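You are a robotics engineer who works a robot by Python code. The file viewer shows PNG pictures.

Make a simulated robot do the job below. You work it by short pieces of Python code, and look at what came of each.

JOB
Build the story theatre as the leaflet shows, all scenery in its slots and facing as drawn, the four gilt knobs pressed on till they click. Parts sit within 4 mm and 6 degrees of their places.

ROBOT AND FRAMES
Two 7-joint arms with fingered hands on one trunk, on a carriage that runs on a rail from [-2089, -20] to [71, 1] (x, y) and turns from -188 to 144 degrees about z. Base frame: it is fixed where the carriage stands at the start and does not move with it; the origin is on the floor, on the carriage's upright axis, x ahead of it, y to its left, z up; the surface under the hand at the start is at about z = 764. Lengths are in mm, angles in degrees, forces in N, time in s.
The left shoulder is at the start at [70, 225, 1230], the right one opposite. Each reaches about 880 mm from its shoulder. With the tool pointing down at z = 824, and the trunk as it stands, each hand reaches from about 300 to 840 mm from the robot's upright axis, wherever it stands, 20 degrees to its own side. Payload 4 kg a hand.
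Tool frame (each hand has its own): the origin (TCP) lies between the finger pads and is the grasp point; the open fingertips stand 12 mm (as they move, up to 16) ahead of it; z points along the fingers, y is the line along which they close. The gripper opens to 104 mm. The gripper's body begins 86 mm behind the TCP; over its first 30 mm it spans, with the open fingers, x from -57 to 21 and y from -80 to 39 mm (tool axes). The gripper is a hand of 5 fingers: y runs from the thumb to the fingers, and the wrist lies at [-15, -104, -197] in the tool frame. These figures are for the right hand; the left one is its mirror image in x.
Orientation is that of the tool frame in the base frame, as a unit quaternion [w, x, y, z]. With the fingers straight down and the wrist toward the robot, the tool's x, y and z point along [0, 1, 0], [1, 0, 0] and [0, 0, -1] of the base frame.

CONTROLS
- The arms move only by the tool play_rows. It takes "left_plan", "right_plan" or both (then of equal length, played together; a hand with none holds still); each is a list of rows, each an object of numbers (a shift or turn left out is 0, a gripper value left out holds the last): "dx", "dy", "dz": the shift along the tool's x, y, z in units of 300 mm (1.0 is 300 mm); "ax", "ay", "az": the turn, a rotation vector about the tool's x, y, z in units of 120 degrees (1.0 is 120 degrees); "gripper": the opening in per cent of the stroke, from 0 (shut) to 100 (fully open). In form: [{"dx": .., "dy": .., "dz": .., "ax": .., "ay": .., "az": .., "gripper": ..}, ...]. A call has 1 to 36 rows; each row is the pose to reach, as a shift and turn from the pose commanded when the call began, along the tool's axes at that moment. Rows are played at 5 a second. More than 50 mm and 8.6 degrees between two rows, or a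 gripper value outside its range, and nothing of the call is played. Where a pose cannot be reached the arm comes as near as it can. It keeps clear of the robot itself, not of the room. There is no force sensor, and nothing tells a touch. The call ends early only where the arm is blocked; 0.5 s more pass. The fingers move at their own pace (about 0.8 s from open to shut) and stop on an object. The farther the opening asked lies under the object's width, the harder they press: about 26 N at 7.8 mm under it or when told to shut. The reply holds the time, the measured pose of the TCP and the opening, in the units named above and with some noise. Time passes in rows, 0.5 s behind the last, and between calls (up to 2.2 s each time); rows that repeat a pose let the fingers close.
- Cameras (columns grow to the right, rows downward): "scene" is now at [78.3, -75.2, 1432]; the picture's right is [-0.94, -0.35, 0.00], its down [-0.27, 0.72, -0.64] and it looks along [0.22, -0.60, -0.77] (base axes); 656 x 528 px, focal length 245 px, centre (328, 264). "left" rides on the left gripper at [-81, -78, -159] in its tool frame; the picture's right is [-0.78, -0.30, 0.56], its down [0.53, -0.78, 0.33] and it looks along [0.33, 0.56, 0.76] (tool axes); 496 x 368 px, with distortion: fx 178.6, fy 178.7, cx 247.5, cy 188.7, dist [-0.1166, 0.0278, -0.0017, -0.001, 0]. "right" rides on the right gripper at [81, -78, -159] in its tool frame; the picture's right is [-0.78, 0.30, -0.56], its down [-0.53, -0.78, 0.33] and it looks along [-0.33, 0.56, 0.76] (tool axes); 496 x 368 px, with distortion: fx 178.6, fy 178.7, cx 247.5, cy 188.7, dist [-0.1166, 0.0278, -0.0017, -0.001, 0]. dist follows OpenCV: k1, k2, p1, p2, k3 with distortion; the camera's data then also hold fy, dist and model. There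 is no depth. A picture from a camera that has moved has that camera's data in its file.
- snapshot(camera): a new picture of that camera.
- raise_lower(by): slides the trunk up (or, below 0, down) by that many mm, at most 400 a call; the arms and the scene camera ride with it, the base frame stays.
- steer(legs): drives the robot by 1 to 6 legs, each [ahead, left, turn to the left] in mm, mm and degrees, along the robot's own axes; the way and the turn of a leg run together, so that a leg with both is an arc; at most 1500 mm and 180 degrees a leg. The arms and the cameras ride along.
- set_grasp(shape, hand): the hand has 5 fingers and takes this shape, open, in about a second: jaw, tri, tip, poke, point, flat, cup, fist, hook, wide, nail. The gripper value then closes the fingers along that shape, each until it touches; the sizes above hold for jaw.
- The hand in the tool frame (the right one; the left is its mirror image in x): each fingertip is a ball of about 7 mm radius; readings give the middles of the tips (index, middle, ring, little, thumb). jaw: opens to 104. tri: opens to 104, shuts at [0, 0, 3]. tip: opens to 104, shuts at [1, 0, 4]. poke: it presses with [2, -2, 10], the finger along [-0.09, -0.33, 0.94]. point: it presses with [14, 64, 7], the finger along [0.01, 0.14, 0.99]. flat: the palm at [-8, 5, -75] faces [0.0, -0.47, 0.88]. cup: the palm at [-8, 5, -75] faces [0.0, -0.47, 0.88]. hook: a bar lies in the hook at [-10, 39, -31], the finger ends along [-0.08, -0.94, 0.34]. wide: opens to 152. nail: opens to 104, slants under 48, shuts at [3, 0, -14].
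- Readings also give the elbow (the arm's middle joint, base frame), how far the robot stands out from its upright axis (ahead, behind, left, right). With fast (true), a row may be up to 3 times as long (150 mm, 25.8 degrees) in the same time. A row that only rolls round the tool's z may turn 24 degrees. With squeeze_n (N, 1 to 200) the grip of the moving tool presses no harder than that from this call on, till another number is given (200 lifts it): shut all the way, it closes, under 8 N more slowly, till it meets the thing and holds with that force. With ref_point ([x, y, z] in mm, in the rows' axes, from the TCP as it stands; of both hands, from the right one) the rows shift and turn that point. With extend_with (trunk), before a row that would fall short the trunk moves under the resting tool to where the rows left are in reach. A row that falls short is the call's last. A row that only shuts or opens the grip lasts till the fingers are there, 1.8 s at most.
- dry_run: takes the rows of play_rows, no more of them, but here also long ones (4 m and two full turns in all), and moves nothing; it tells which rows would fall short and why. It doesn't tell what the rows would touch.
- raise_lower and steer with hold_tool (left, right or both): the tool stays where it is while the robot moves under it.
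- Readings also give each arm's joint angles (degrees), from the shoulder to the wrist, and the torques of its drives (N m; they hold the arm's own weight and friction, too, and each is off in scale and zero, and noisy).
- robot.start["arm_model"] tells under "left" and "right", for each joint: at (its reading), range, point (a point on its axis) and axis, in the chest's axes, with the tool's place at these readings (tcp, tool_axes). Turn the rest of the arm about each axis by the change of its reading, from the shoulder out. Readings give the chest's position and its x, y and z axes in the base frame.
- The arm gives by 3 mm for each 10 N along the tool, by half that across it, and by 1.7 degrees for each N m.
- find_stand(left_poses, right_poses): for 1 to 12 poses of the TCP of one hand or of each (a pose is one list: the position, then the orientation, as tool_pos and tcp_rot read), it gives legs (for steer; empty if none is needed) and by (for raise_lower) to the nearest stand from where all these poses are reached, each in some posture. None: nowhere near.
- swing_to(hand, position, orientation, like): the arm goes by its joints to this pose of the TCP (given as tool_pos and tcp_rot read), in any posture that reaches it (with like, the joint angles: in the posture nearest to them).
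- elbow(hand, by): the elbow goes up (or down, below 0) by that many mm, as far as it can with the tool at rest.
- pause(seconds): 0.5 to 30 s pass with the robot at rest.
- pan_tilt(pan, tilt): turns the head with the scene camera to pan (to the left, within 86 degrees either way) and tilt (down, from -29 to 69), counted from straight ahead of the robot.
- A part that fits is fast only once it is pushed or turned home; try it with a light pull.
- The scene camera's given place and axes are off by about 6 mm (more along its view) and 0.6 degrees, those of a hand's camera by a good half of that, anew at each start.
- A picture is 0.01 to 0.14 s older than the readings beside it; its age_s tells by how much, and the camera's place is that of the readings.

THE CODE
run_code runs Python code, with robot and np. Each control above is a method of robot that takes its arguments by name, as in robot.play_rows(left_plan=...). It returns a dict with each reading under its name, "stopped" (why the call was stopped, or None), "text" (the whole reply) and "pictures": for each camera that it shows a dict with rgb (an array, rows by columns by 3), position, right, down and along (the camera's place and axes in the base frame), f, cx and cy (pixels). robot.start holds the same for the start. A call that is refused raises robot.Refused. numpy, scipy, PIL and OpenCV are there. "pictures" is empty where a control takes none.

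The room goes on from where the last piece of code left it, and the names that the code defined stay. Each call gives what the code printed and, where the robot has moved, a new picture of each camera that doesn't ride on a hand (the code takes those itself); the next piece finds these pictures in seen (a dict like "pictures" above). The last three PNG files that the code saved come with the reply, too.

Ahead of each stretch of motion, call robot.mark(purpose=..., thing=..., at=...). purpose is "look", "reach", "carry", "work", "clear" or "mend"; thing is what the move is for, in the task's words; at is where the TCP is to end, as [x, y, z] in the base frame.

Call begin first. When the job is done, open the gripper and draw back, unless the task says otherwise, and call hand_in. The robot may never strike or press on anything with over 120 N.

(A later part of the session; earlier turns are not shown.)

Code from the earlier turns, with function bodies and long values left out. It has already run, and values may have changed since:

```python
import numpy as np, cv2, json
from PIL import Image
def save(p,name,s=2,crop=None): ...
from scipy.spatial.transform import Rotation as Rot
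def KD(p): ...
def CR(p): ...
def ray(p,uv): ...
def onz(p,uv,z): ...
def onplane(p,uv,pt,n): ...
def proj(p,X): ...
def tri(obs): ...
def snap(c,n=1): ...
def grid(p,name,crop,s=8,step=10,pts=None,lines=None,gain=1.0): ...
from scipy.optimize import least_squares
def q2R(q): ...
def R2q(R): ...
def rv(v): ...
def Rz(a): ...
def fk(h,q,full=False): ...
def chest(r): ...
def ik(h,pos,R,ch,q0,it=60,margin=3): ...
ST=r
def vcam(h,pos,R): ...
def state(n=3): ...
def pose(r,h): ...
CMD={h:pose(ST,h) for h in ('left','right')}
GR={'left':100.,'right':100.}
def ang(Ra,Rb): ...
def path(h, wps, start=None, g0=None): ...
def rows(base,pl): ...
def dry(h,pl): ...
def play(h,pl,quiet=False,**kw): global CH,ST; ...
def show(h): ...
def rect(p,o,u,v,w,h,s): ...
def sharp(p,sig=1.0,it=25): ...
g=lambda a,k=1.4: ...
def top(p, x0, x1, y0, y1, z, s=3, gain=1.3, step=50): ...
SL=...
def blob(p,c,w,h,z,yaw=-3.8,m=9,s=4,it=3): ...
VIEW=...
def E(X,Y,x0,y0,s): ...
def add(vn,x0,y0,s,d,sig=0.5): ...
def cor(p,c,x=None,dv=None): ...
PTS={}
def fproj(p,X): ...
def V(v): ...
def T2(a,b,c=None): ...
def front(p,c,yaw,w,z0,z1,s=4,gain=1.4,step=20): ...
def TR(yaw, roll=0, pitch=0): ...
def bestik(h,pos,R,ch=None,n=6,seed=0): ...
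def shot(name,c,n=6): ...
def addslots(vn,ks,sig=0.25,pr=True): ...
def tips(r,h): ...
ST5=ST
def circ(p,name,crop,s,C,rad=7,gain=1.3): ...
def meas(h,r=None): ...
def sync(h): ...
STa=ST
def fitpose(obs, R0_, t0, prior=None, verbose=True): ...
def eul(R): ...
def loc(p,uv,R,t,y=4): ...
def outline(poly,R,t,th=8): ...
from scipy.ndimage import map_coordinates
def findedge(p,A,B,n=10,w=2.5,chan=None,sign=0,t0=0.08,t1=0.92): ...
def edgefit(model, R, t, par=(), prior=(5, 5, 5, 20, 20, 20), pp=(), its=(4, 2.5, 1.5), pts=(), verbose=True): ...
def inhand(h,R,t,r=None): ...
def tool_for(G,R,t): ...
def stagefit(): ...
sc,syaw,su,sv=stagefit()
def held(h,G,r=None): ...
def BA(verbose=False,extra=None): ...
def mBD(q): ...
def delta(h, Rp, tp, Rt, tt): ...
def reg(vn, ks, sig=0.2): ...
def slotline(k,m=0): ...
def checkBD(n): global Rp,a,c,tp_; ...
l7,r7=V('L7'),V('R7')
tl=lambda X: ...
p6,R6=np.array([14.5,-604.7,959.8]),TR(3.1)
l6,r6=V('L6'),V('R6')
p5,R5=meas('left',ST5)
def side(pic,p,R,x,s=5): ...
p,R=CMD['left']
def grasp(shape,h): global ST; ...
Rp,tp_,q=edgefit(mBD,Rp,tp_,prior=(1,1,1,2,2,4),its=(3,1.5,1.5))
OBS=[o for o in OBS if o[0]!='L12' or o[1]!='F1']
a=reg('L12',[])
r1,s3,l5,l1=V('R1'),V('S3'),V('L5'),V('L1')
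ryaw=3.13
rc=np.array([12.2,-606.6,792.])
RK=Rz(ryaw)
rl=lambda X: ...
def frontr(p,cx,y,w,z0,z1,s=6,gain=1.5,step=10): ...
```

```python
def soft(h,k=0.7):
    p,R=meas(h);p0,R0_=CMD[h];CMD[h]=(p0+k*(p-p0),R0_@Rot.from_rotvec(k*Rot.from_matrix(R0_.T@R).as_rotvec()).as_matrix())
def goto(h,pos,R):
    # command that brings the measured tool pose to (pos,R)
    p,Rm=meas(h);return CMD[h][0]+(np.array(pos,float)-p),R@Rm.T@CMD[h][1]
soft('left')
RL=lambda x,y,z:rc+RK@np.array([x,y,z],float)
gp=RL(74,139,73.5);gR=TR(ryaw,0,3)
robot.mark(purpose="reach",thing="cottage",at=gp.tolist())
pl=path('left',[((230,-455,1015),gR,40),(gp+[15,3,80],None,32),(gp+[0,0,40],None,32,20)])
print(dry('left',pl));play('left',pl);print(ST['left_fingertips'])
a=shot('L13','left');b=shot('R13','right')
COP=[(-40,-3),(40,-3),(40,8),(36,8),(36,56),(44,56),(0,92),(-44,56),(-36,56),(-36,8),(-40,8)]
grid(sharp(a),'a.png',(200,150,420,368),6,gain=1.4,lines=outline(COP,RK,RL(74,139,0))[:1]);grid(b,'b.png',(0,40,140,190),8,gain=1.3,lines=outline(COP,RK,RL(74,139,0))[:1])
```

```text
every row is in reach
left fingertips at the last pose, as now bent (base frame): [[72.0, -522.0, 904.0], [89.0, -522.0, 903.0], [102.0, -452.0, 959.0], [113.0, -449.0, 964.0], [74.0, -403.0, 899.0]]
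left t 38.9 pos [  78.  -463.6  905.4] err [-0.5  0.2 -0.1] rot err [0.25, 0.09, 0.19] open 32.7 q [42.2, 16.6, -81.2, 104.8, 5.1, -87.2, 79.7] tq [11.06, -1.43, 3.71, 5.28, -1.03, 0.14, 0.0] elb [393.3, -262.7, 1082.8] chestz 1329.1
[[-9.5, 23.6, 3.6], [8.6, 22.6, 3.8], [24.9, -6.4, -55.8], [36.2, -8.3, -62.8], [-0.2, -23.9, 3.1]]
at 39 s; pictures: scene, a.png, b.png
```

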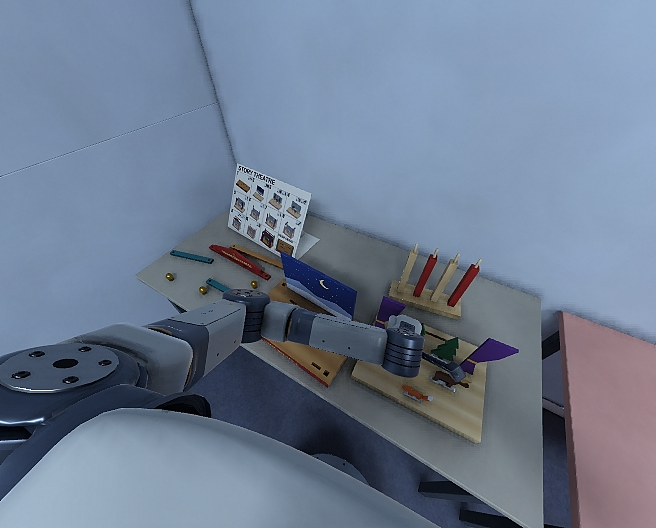

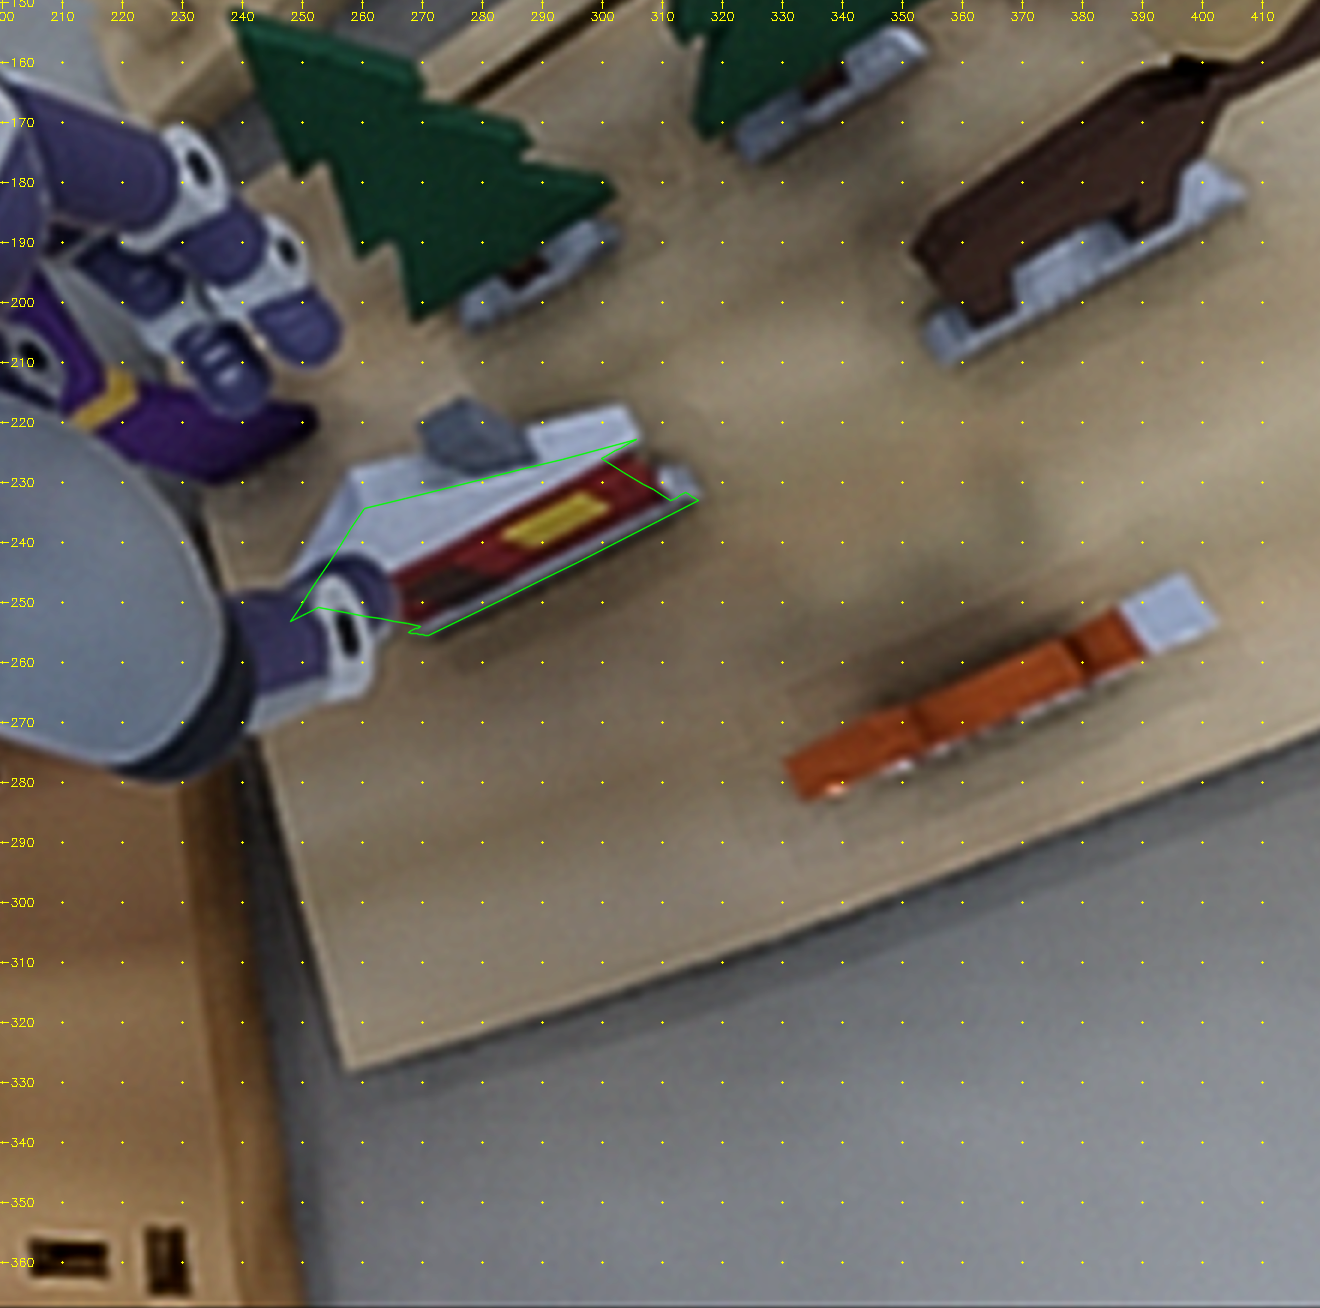

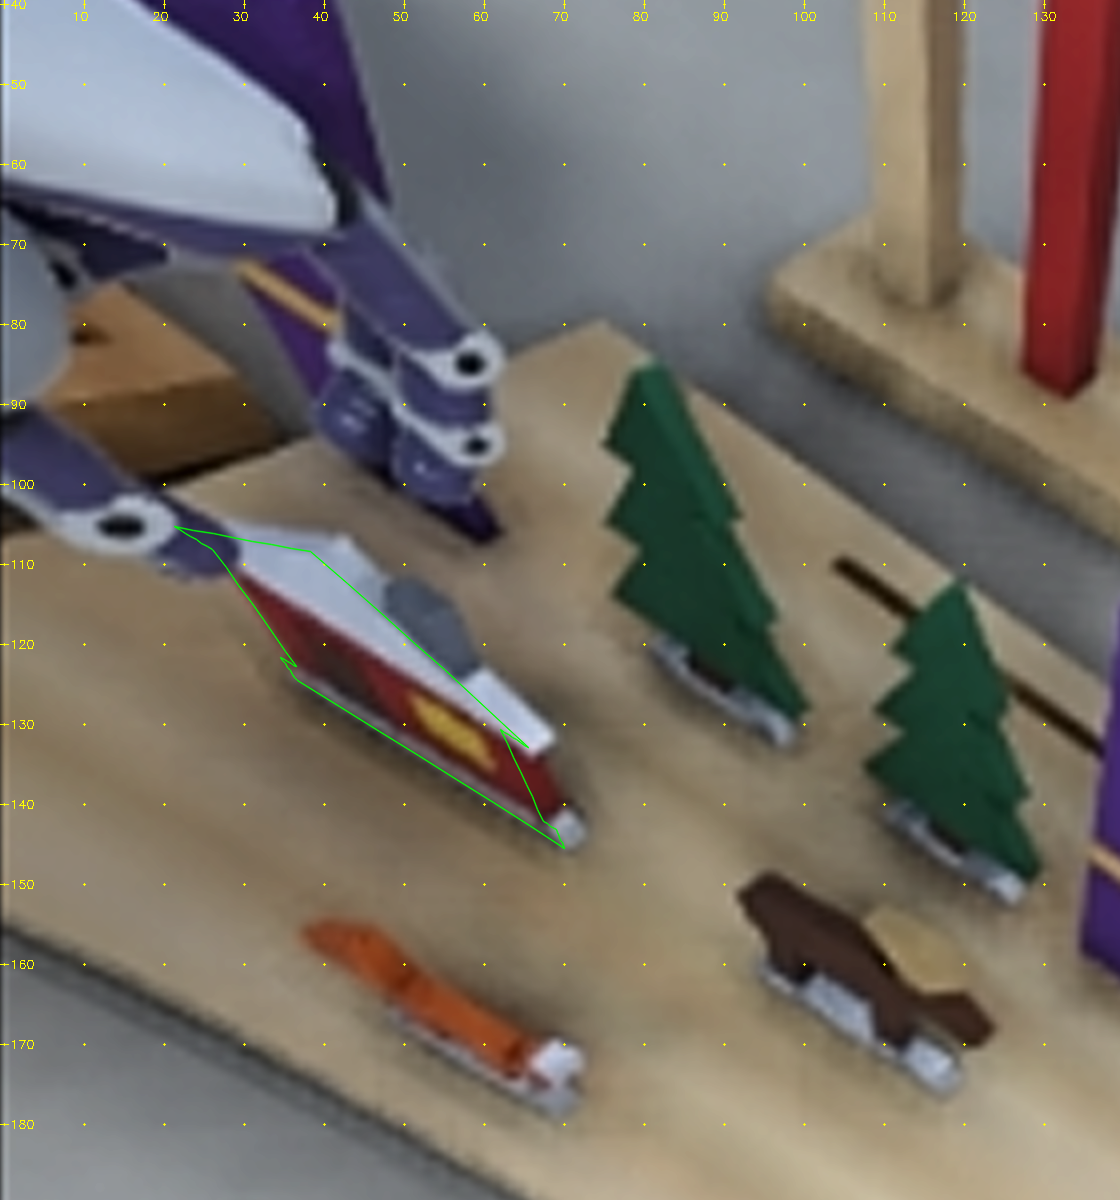

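```python
w=goto('left',gp,gR)
play('left',path('left',[(*w,25,14)]))
play('left',path('left',[(None,None,0)]),squeeze_n=14);print(ST['left_fingertips']);STg=ST
a0=shot('L14','left')
robot.mark(purpose="carry",thing="cottage",at=(PTS['CO']+[0,0,73]).tolist())
p,R=CMD['left']
play('left',path('left',[(p+[0,0,26],R,0,9),(p+[0,0,55],R,0,15)]));print(ST['left_fingertips'])
a=shot('L15','left');b=shot('R15','right');c=shot('S15','scene')
G=inhand('left',RK,RL(74,139,0),STg);Rp,tp_=held('left',G)
grid(sharp(a0),'c.png',(225,190,335,280),10,gain=1.6,lines=outline(COP,RK,RL(74,139,0))[:1])
grid(sharp(a),'a.png',(225,190,335,280),10,gain=1.6,lines=outline(COP,Rp,tp_)[:1]);grid(b,'b.png',(0,60,100,160),10,gain=1.5,lines=outline(COP,Rp,tp_)[:1])
```

```text
left t 39.9 pos [  77.7 -463.   864.8] err [-1.3  0.9 -0.8] rot err [0.44, 0.19, 0.24] open 24.9 q [40.1, 16.1, -83.8, 99.4, 2.1, -81.9, 82.0] tq [9.78, -1.52, 3.8, 5.6, -1.04, 0.03, 0.02] elb [394.1, -254.1, 1080.3] chestz 1329.0
left t 41.3 pos [  77.9 -463.   864.9] err [-1.1  0.9 -0.7] rot err [0.44, 0.19, 0.36] open 3.0 q [40.1, 16.2, -83.8, 99.5, 2.1, -81.9, 82.0] tq [10.05, -2.2, 3.35, 5.15, -1.04, 0.1, -0.01] elb [393.3, -254.3, 1076.5] chestz 1329.0
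[[-9.2, 9.5, 4.0], [7.8, 8.7, 4.2], [24.7, -6.9, -57.0], [36.3, -7.3, -63.4], [-0.4, -8.1, 3.0]]
left t 42.7 pos [  78.1 -462.4  918.7] err [-0.9  1.5 -1.9] rot err [0.44, 0.19, 0.36] open 3.3 q [43.5, 16.6, -81.0, 106.3, 6.3, -89.0, 79.7] tq [10.96, -1.68, 3.86, 5.0, -1.02, 0.09, -0.06] elb [395.8, -270.0, 1091.1] chestz 1330.3
[[-8.9, 9.3, 4.2], [8.8, 8.6, 3.8], [24.7, -5.4, -65.0], [36.8, -4.5, -70.2], [-0.4, -8.1, 3.0]]
at 43 s; pictures: scene, c.png, a.png, b.png
```

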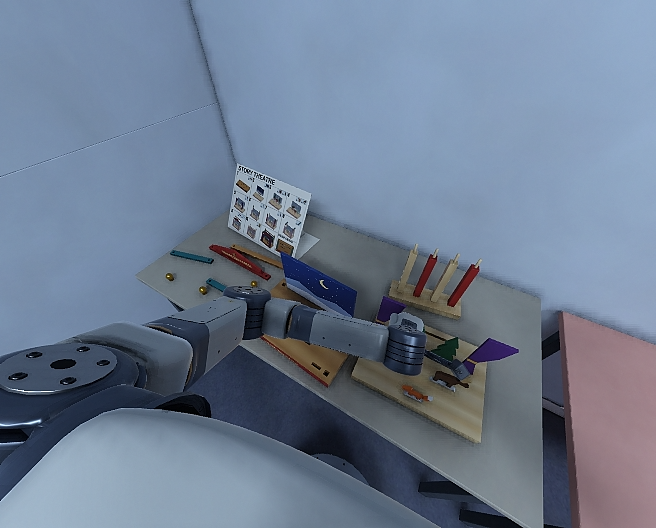

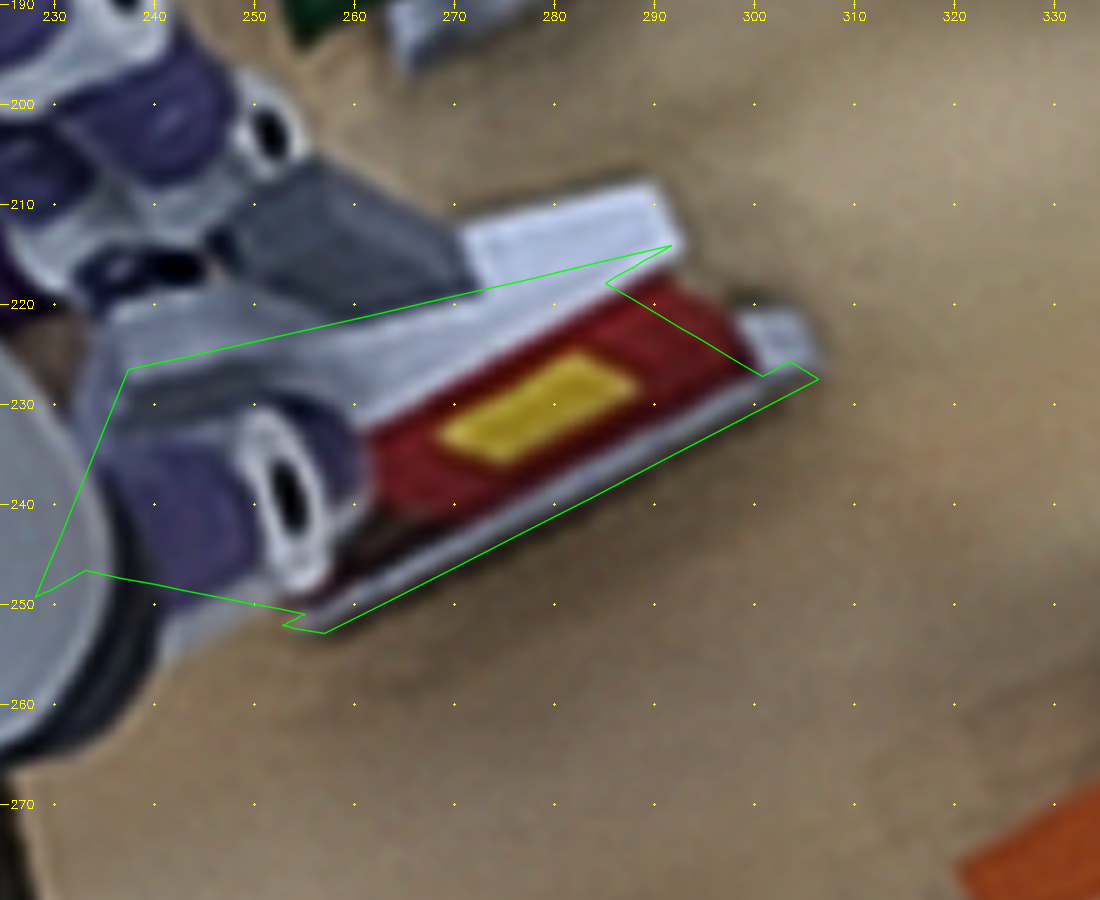

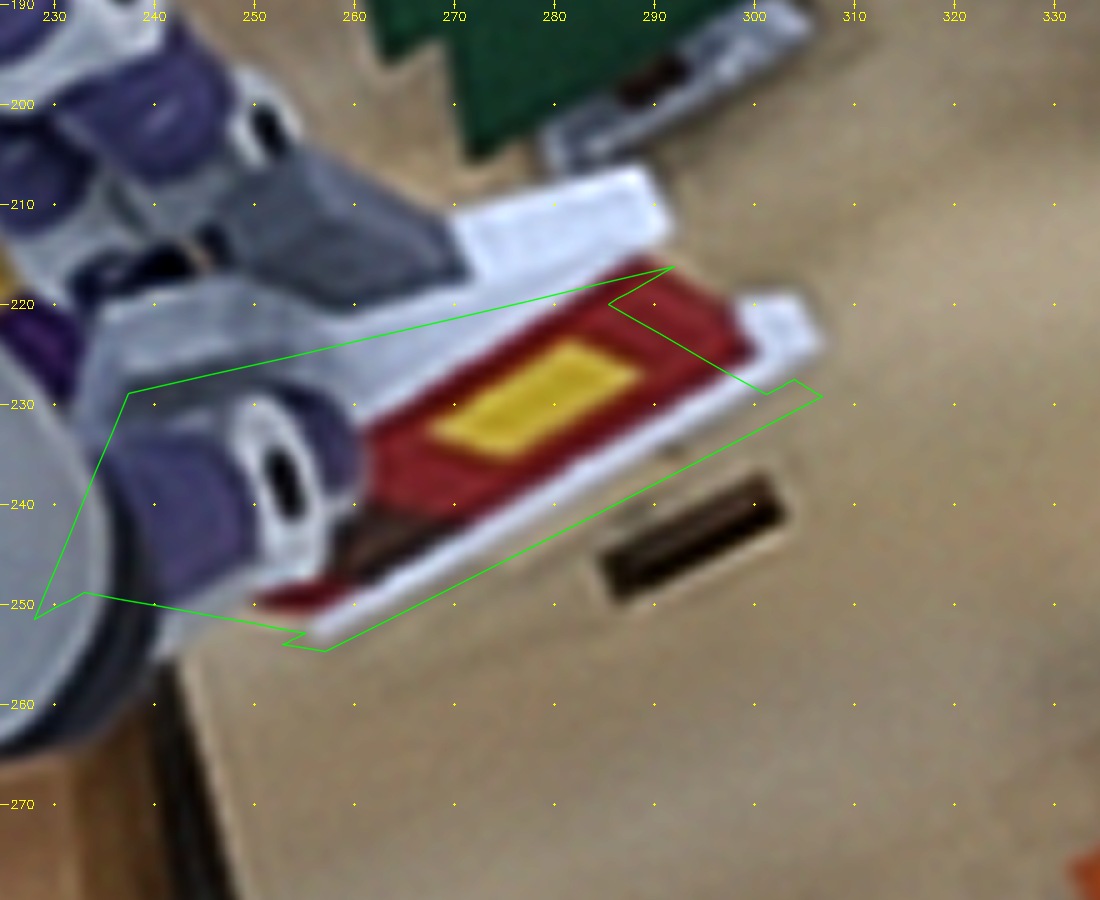

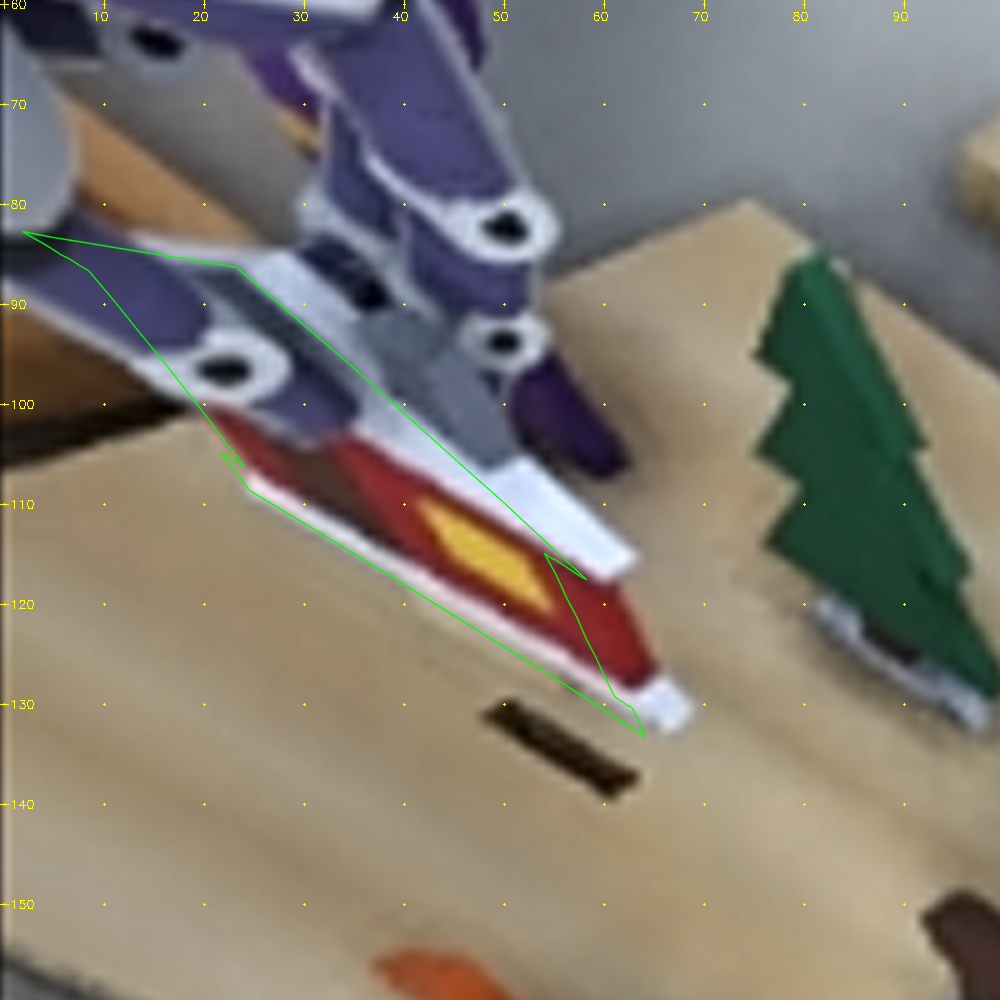

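```python
def autoedges(p,R,t,poly,y=4,excl=None,thr=5,sig=0.6):
    img=cv2.GaussianBlur(p['rgb'].astype(np.float32),(0,0),sig);H,W=img.shape[:2]
    U=fproj(p,np.array([[x,y,z] for x,z in poly],float)@R.T+t);m=np.zeros((H,W),np.uint8);cv2.fillPoly(m,[np.round(U*16).astype(np.int32)],1,shift=4)
    if excl is not None: m[excl>0]=0
    gx=cv2.Sobel(img,cv2.CV_32F,1,0)/8;gy=cv2.Sobel(img,cv2.CV_32F,0,1)/8
    A=(gx*gx).sum(2);B=(gy*gy).sum(2);C=(gx*gy).sum(2);th=0.5*np.arctan2(2*C,A-B);mag=np.sqrt(0.5*(A+B+np.hypot(A-B,2*C)))
    out=[]
    for v,u in zip(*np.nonzero((m>0)&(mag>thr))):
        n=np.array([np.cos(th[v,u]),np.sin(th[v,u])]);m0,m2=[map_coordinates(mag,[[v+s*n[1]],[u+s*n[0]]],order=1)[0] for s in(-1,1)]
        if mag[v,u]<m0 or mag[v,u]<m2: continue
        sg=gx[v,u]*n[0]+gy[v,u]*n[1];sg=sg/np.linalg.norm(sg)
        r=search(p['rgb'].astype(np.float32),np.array([[u,v]],float),n[None],sg[None],1.2)
        if not r[1][0]: continue
        uv=r[0][0];d=np.array([-n[1],n[0]]);X=loc(p,uv,R,t,y);out.append((X,loc(p,uv+0.5*d,R,t,y)-X,sg))
    return [np.array([o[i] for o in out]) for i in range(3)]
def search(img,U,N,SG,w):
    s=np.arange(-w-1.5,w+1.51,0.1);D=np.c_[-N[:,1],N[:,0]];pr=0
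    for k in(-.8,0,.8):
        Q=U[:,None]+k*D[:,None]+s[None,:,None]*N[:,None];pr=pr+np.stack([map_coordinates(img[...,c],[Q[...,1],Q[...,0]],order=1,mode='nearest') for c in range(3)],2)/3
    gr=pr[:,14:]-pr[:,:-14];ss=s[7:-7];m=(gr*SG[:,None]).sum(2);out=U.copy();ok=np.zeros(len(U),bool)
    for j in range(len(U)):
        mm=m[j];i=int(np.argmax(mm*np.exp(-0.5*(ss/(1.5*w))**2)))
        while 0<i<len(mm)-1 and max(mm[i-1],mm[i+1])>mm[i]: i+=1 if mm[i+1]>mm[i-1] else -1
        if i in(0,len(mm)-1) or mm[i]<4 or mm[i]<0.7*np.linalg.norm(gr[j,i]): continue
        lo=hi=i
        while lo>0 and mm[lo-1]>0.7*mm[i]: lo-=1
        while hi<len(mm)-1 and mm[hi+1]>0.7*mm[i]: hi+=1
        ww=mm[lo:hi+1]-0.7*mm[i];out[j]=U[j]+N[j]*(ww@ss[lo:hi+1])/ww.sum();ok[j]=True
    return out,ok
def track(L,R0_,t0,piv,prior=(3,3,3,1,1,1),its=(3,2,1.2,1.2),draw=None):
    piv=np.array(piv,float);c0=R0_@piv+t0;x=np.zeros(6)
    def P_(x): R=rv(x[:3])@R0_;return R,c0+x[3:]-R@piv
    for w in its:
        R,t=P_(x);F=[]
        for p,(X,D,SG) in L:
            U=fproj(p,X@R.T+t);d=fproj(p,(X+D)@R.T+t)-U;d/=np.linalg.norm(d,axis=1)[:,None];N=np.c_[d[:,1],-d[:,0]]
            Q,ok=search(p['rgb'].astype(np.float32),U,N,SG,w);F.append((p,X[ok],Q[ok],N[ok]))
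        def f(x,det=False):
            R,t=P_(x);r=[((fproj(p,X@R.T+t)-Q)*N).sum(1) for p,X,Q,N in F]
            return r if det else np.r_[np.concatenate(r),0.6*x/np.array(prior)]
        s=least_squares(f,x,loss='soft_l1',f_scale=0.3);x=s.x
    R,t=P_(x);print('track',[(len(r),len(l[1][0]),round(float(np.std(r)),2)) for r,l in zip(f(x,True),L)],'x',np.round(x,2).tolist())
    return R,t
def camframe(p): return CR(p).T,np.array(p['position'],float)
def carryover(p0,p1,R,t):
    A,a0=camframe(p0);B,b0=camframe(p1);M=B@A.T;return M@R,M@(t-a0)+b0
def dots(p,name,crop,s,X,gain=1.6,lines=None):
    grid(p,name,crop,s,gain=gain,lines=lines,step=10);im=np.array(Image.open(name))
    for u in fproj(p,X): cv2.circle(im,(int(round((u[0]-crop[0])*s+(s-1)/2)),int(round((u[1]-crop[1])*s+(s-1)/2))),2,(255,0,255),-1)
    Image.fromarray(im).save(name)
THUMB=np.zeros((368,496),np.uint8);cv2.fillPoly(THUMB,[np.array([(170,200),(232,215),(236,229),(248,227),(258,227),(264,233),(264,242),(259,251),(243,259),(232,270),(170,270)])],1)
l14,l15,r15=V('L14'),V('L15'),V('R15')
for zz in (788,792): print([rl(blob(p,RL(74,139,0),31,9,zz,ryaw,m=6)[0]) for p in (l15,r15)])
X,e=tri([(p,blob(p,RL(74,139,0),31,9,790,ryaw,m=6)[1]) for p in (l15,r15)]);print('rack slot',rl(X),e)
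t0=blob(l15,RL(74,139,0),31,9,792,ryaw,m=6)[0]
refL=autoedges(l14,RK,t0,[(-46,-8),(42,-8),(42,62),(-46,62)],excl=THUMB);refR=autoedges(V('R13'),RK,t0,[(-40,-6),(42,-6),(42,62),(-40,62)])
Rp,tp_=carryover(l14,l15,RK,t0);Rp,tp_=track([(l15,refL),(r15,refR)],Rp,tp_,(0,0,70));print(eul(Rp),rl(tp_))
dots(sharp(l15),'a.png',(225,190,335,280),10,refL[0]@Rp.T+tp_);dots(r15,'b.png',(0,60,100,160),10,refR[0]@Rp.T+tp_)
```

```text
[array([ 75.2, 136.6,  -4. ]), array([ 74.7, 138.6,  -4. ])]
[array([ 74. , 137.8,   0. ]), array([ 72.3, 139.9,   0. ])]
rack slot [ 75.8 137.1  -5.7] [0.9, 0.9]
track [(233, 236, 0.24), (126, 143, 0.43)] x [0.43, 0.91, 2.47, -0.15, 0.36, 1.88]
[5.5 0.5 0.9] [ 72.5 136.7  55.2]
at 43 s; pictures: a.png, b.png
```

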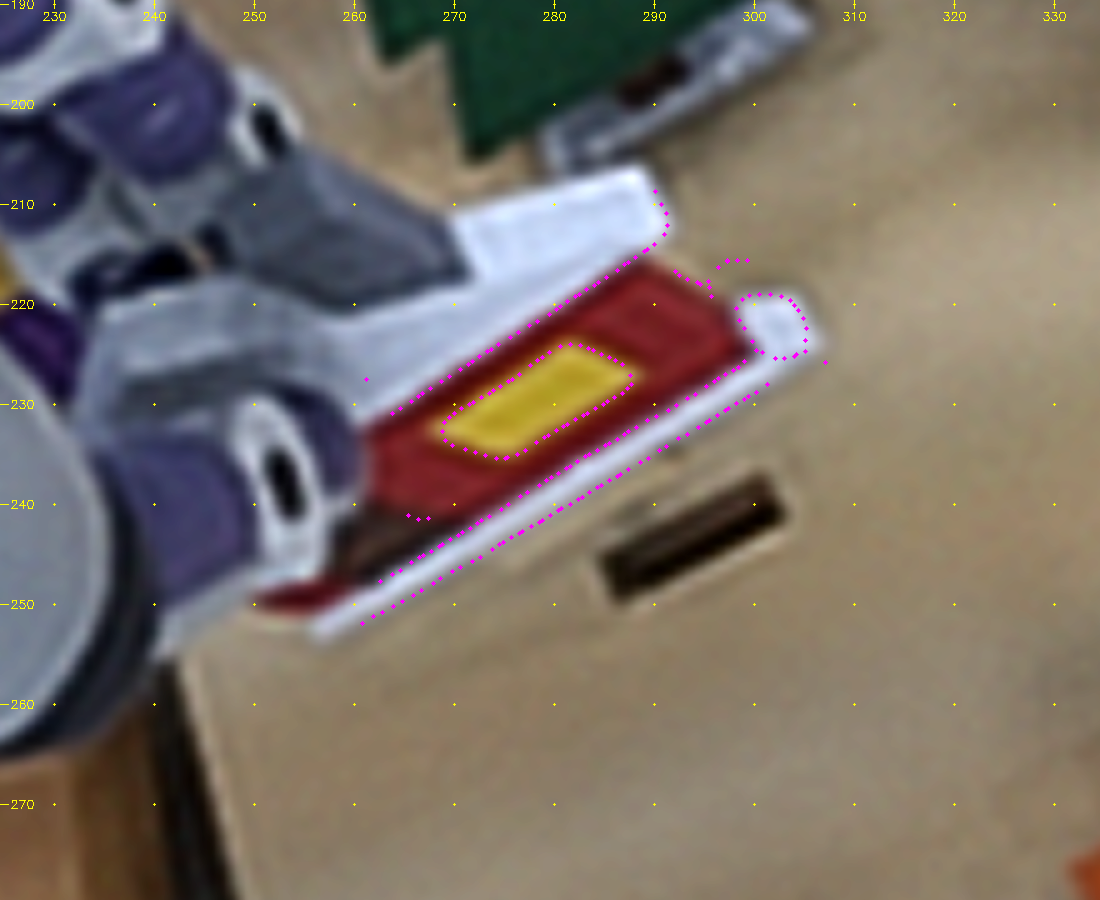

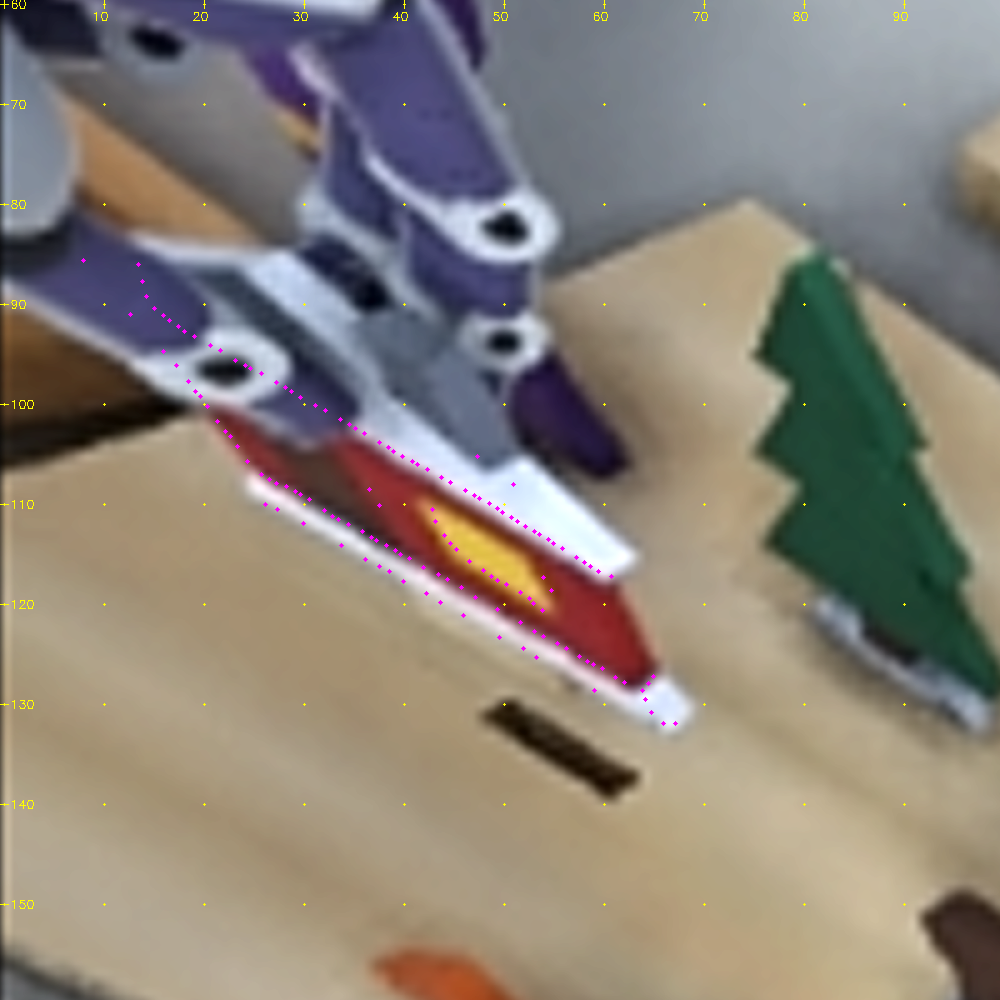

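```python
ZR=789.0
t0=blob(l15,RL(74,139,0),31,9,ZR,ryaw,m=6)[0]
refL=autoedges(l14,RK,t0,[(-46,-8),(42,-8),(42,62),(-46,62)],excl=THUMB)
Rp,tp_=carryover(l14,l15,RK,t0);Rp,tp_=track([(l15,refL)],Rp,tp_,(0,0,72),prior=(3,3,3,.7,.7,.7));print(eul(Rp),rl(tp_))
G=inhand('left',Rp,tp_)
SR=Rz(syaw);SLc=lambda x,y,z:stagefit()[0]+SR@np.array([x,y,z],float)
Rt=SR@rv([-2,0,0])
w1=tool_for(G,Rz(0),(170,-440,850));w2=tool_for(G,Rt,(300,-440,850));w3=tool_for(G,Rt,PTS['CO']+SR@[0,12,48]);w4=tool_for(G,Rt,PTS['CO']+SR@[0,0.7,30])
pl=path('left',[(*w1,0,32),(*w2,0,40),(*w3,0,30),(*w4,0,10)])
print(dry('left',pl),'knuckle y',SR.T@(w4[0]+w4[1]@[10,41,-77]-SLc(0,0,0)))
play('left',pl)
def hover(n,ks,ref,piv,slot,crop=(215,180,355,300),prior=(2,2,2,.7,.7,.7),h='left',tab=20):
    global Rp,tp_,last
    nm=h[0].upper()+n;a=shot(nm,h,8);a=reg(nm,ks)
    Rp,tp_=carryover(last,a,Rp,tp_);Rp,tp_=track([(a,ref)],Rp,tp_,piv,prior=prior);last=a
    print('piece eul',eul(SR.T@Rp),'base offset',SR.T@(tp_-PTS[slot]),'tab end offset',SR.T@(tp_+Rp@[0,0,-tab]-PTS[slot]))
    dots(sharp(a) if h=='left' else a,'a.png',crop,9,ref[0]@Rp.T+tp_,gain=2.0,lines=[slotline(slot)])
last=l15
hover('16',['F2','MO','FX','F1','PBR'],refL,(0,0,72),'CO')
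```

```text
track [(233, 236, 0.22)] x [0.67, 1.11, 2.18, 0.34, -0.53, 0.47]
[5.2 0.7 1.1] [ 73.5 135.3  50.8]
every row is in reach
left fingertips at the last pose, as now bent (base frame): [[370.0, -472.0, 893.0], [388.0, -474.0, 893.0], [405.0, -455.0, 961.0], [417.0, -455.0, 966.0], [381.0, -455.0, 892.0]] knuckle y [  1.2 -70.9 186.4]
left t 45.8 pos [ 379.  -464.   895.8] err [-1.8  0.7 -1.8] rot err [0.2, 0.17, 0.1] open 3.3 q [42.2, 64.5, -79.5, 112.3, 15.3, -42.3, 66.3] tq [8.06, 4.46, 4.69, 3.89, -0.86, 0.22, 0.05] elb [605.0, -127.4, 1211.6] chestz 1330.3
L16 dv [-0.3, 0.44, -0.18, 0.06, 0.07, -0.04] res 1.01
track [(221, 236, 0.3)] x [-0.02, -0.12, 0.09, -0.17, 0.0, 0.13]
piece eul [ 0.2 -1.7  0.1] base offset [-1.7  3.9 26.7] tab end offset [-1.7  3.2  6.7]
at 46 s; pictures: scene, a.png
```

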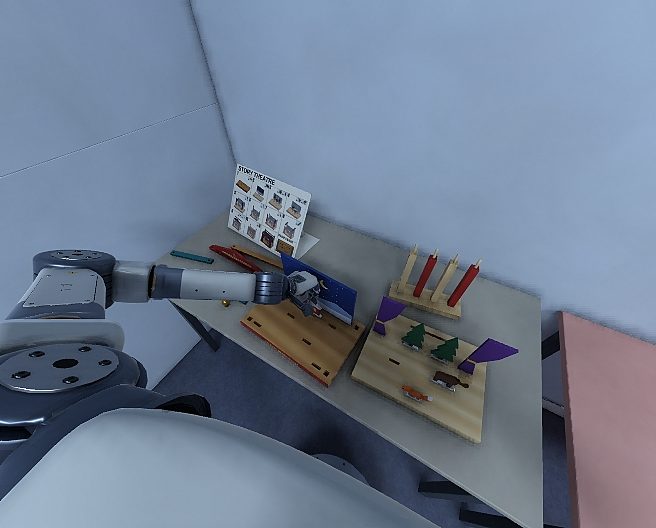

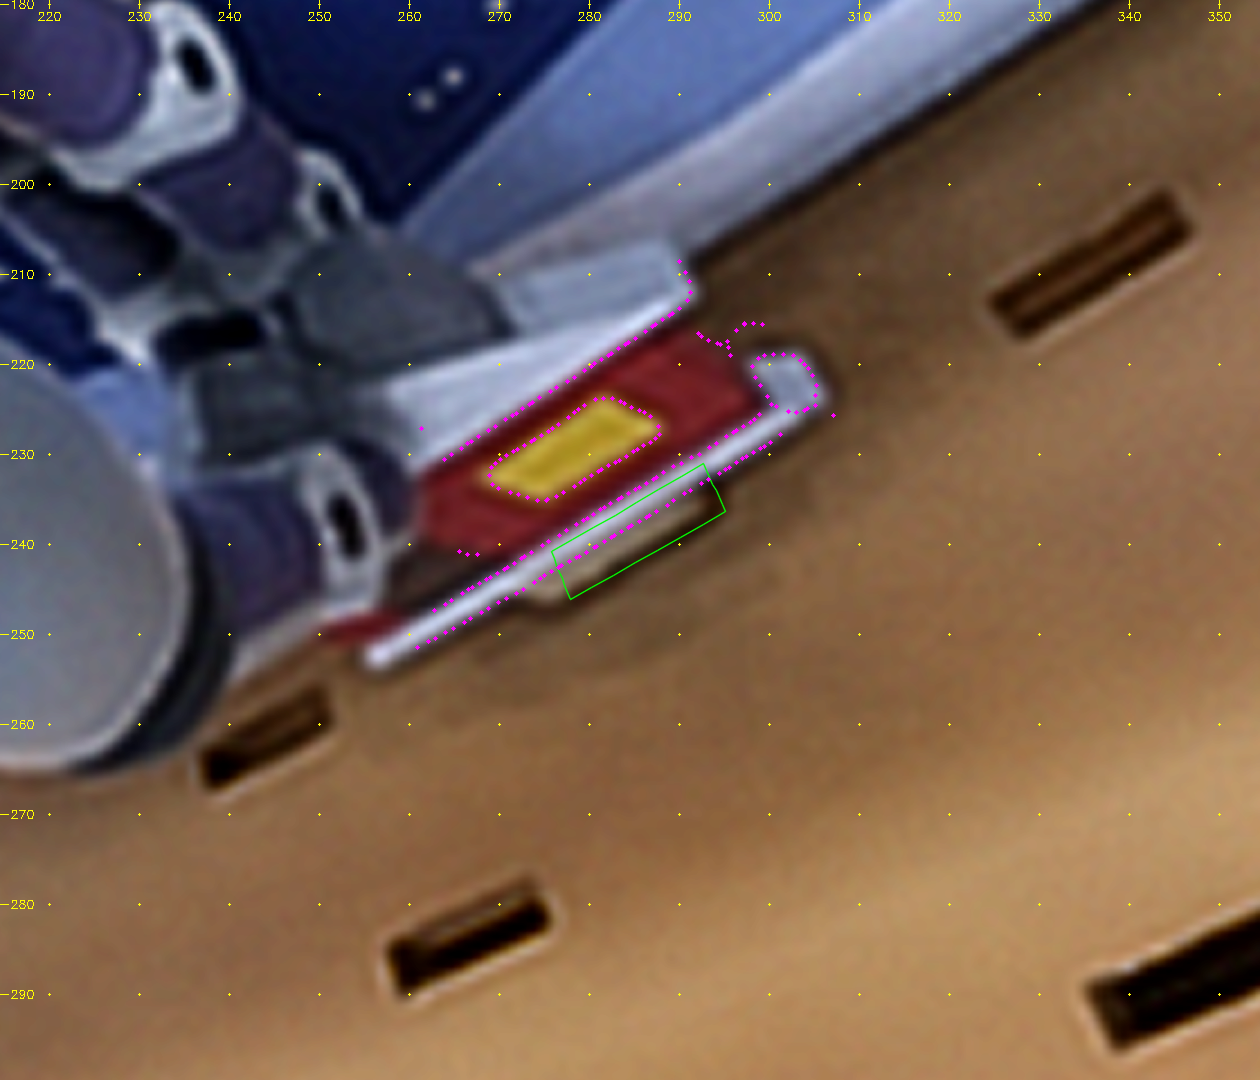

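```python
def slotedge(p,c,w,h,yaw,verbose=False):
    c=np.array(c,float);R=Rz(yaw);img=p['rgb'].astype(np.float32)
    for it,ww in enumerate((2.0,1.2)):
        vals=[]
        for ax,sg in ((0,1),(0,-1),(1,1),(1,-1)):
            L=(h if ax==0 else w)/2;ts=np.linspace(-1,1,3 if L<6 else 7)*max(L-3.5,0.8)
            loc_=np.zeros((len(ts),3));loc_[:,ax]=sg*(w if ax==0 else h)/2;loc_[:,1-ax]=ts
            X=loc_@R.T+c;U=fproj(p,X);d=fproj(p,X+R[:,1-ax])-U;d/=np.linalg.norm(d,axis=1)[:,None];N=np.c_[d[:,1],-d[:,0]]
            N*=np.sign(((fproj(p,X+sg*R[:,ax])-U)*N).sum(1))[:,None]
            if U.min()<2 or U[:,0].max()>img.shape[1]-3 or U[:,1].max()>img.shape[0]-3: return None
            Q,ok=search(img,U,N,np.tile([.72,.58,.38],(len(U),1)),ww)
            if ok.sum()<2: return None
            vals.append(np.median([(R.T@(onz(p,q,c[2])-c))[ax] for q in Q[ok]]))
        c=c+R@[(vals[0]+vals[1])/2,(vals[2]+vals[3])/2,0];w=vals[0]-vals[1];h=vals[2]-vals[3]
    return c,fproj(p,c[None])[0],w,h
for vn in ('R0','L4','L8','L11','L12','L16'):
    p=V(vn);o=[]
    for k in [o[1] for o in OBS if o[0]==vn and o[1] in SL]:
        e=slotedge(p,PTS[k],*SL[k][2:],syaw)
        o.append((k,None) if e is None else (k,np.round(SR.T@(e[0]-PTS[k]),1)[:2].tolist(),round(e[2],1),round(e[3],1)))
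    print(vn,str(o).replace('np.float64',''))
a=V('L16')
print('tab',[loc(a,E(*u,215,180,9),Rp,tp_,4) for u in ((521,585),(540,604),(700,508),(688,484))])
grid(sharp(a),'a.png',(250,210,320,265),18,gain=2.2)
```

```text
R0 [('F1', [-0.4, 0.4], (30.5), (8.7)), ('CO', [-0.1, 0.1], (30.7), (9.0)), ('F2', [0.0, 0.1], (31.1), (8.8)), ('MO', [0.1, 0.5], (30.8), (7.7)), ('FX', [0.0, 0.2], (30.6), (7.9)), ('C1', [-0.1, -0.3], (30.5), (8.0)), ('C2', [0.0, 0.1], (30.5), (8.0)), ('PFL', [0.4, -0.4], (14.4), (14.2)), ('PFR', [0.1, -0.0], (14.4), (14.0)), ('PBL', [-0.2, -0.7], (14.4), (14.4)), ('PBR', [-0.2, -0.0], (14.8), (14.5))]
L4 [('BD', [0.6, -0.1], (120.5), (7.3)), ('F1', [-0.0, 0.3], (29.6), (6.7)), ('CO', [-0.3, 0.3], (29.5), (6.7)), ('F2', [-0.0, 0.1], (30.4), (7.0)), ('MO', [0.1, 0.3], (29.8), (7.4)), ('FX', [-0.3, 0.2], (29.8), (7.6)), ('C1', [-0.1, 0.3], (29.8), (7.9)), ('PFL', [0.1, 0.3], (13.2), (13.7)), ('PBR', [-0.2, -0.4], (13.9), (14.0))]
L8 [('F1', [-0.1, 0.8], (30.3), (6.2)), ('CO', [-0.1, 0.9], (29.8), (6.4)), ('F2', [0.3, 0.5], (29.8), (6.5)), ('MO', [0.1, 0.3], (29.8), (7.2)), ('FX', [-0.0, 0.1], (29.5), (7.7))]
L11 [('F1', [-0.4, 1.0], (30.1), (5.8)), ('CO', [-0.3, 1.5], (30.4), (5.2)), ('F2', [0.2, 1.1], (29.8), (5.6)), ('MO', [0.1, 0.2], (30.2), (7.4)), ('FX', [-0.3, 0.2], (29.5), (8.1))]
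L12 [('CO', [-0.1, 0.6], (30.1), (7.0)), ('F2', [0.0, 0.4], (29.9), (6.8)), ('MO', [0.4, 0.3], (29.9), (7.0)), ('FX', [-0.0, 0.4], (29.9), (7.9))]
L16 [('F2', [-0.3, 0.2], (30.6), (8.7)), ('MO', [-0.7, 0.7], (30.1), (6.3)), ('FX', [-0.3, 0.3], (30.2), (7.7)), ('F1', [-1.2, 0.0], (30.4), (8.6)), ('PBR', [-0.3, 0.2], (14.0), (13.9))]
tab [array([14. ,  4. , -2.2]), array([ 17.2,   4. , -14.1]), array([-14.4,   4. , -12.2]), array([-17.8,   4. ,  -0.6])]
at 46 s; pictures: a.png
```

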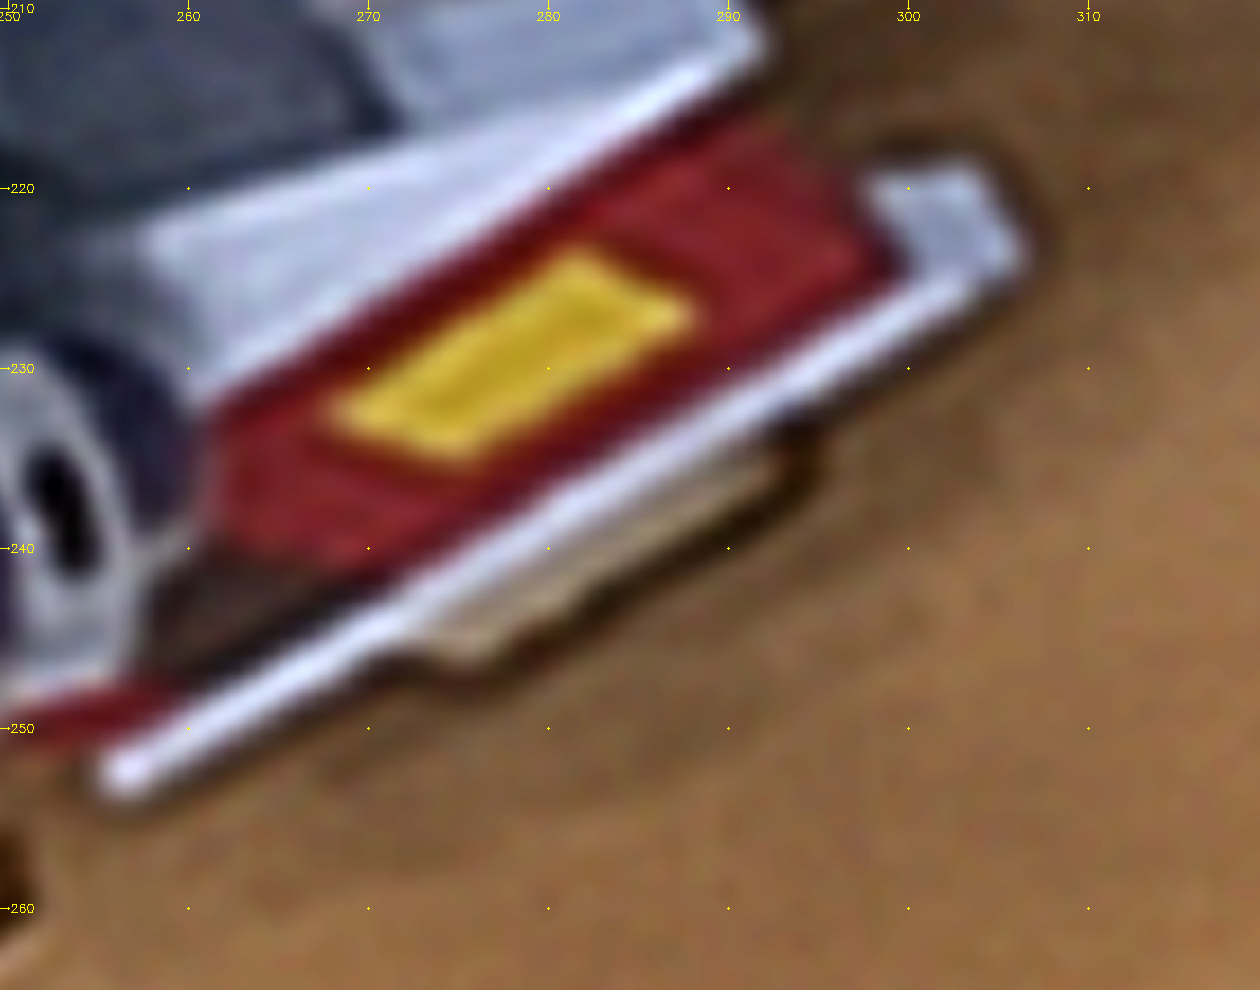

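```python
def addslots(vn,ks,sig=0.25,pr=False):
    p=V(vn)
    for k in ks:
        w,h=SL[k][2:]
        if VIEW[vn][0]=='scene':
            b=blob(p,PTS[k],w,h,PTS[k][2],m=7);c=None if b is None else b[0]
        else:
            e=slotedge(p,PTS[k],w,h,syaw);c=None
            if e is not None and abs(e[2]-(w-0.8))<2:
                c=e[0]
                if h<10 and (p['position']-c)@SR[:,1]>10: c=c+SR[:,1]*(e[3]/2-(4.0 if VIEW[vn][0]=='left' else 4.2))
        if c is not None and np.linalg.norm(c-PTS[k])<4:
            OBS.append((vn,k,fproj(p,c[None])[0],sig))
            if pr: print(vn,k,SR.T@(c-PTS[k]))
def step(slot,base,Rt=None,down=0,st=4,h='left',g_=0):
    # bring the piece's base to slot+base (stage axes), then lower it further
    w=delta(h,Rp,tp_,Rp if Rt is None else Rt,PTS[slot]+SR@np.array(base,float))
    wp=[(*w,g_,6)]+([(w[0]+[0,0,-down],w[1],g_,st)] if down else [])
    play(h,path(h,wp))
step('CO',(0,0.5,23),SR@rv([-1.7,0,0]),7)
hover('17',['F2','MO','FX','F1','PBR'],refL,(0,0,72),'CO')
```

```text
left t 46.7 pos [ 381.1 -468.1  887. ] err [-1.   0.   0.1] rot err [0.06, 0.25, 0.38] open 3.1 q [41.5, 63.6, -79.4, 110.3, 14.5, -41.2, 66.4] tq [8.3, 4.07, 4.56, 3.33, -0.83, 0.34, 0.04] elb [601.7, -133.8, 1205.6] chestz 1330.3
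L17 dv [-0.66, 0.39, -0.26, 0.05, 0.03, -0.04] res 0.11
track [(224, 236, 0.28)] x [-0.33, -0.0, -0.73, -0.22, 0.17, -0.02]
piece eul [-0.4 -2.1 -0. ] base offset [ 0.7  0.4 17.6] tab end offset [ 0.7 -0.3 -2.4]
at 47 s; pictures: scene, a.png
```

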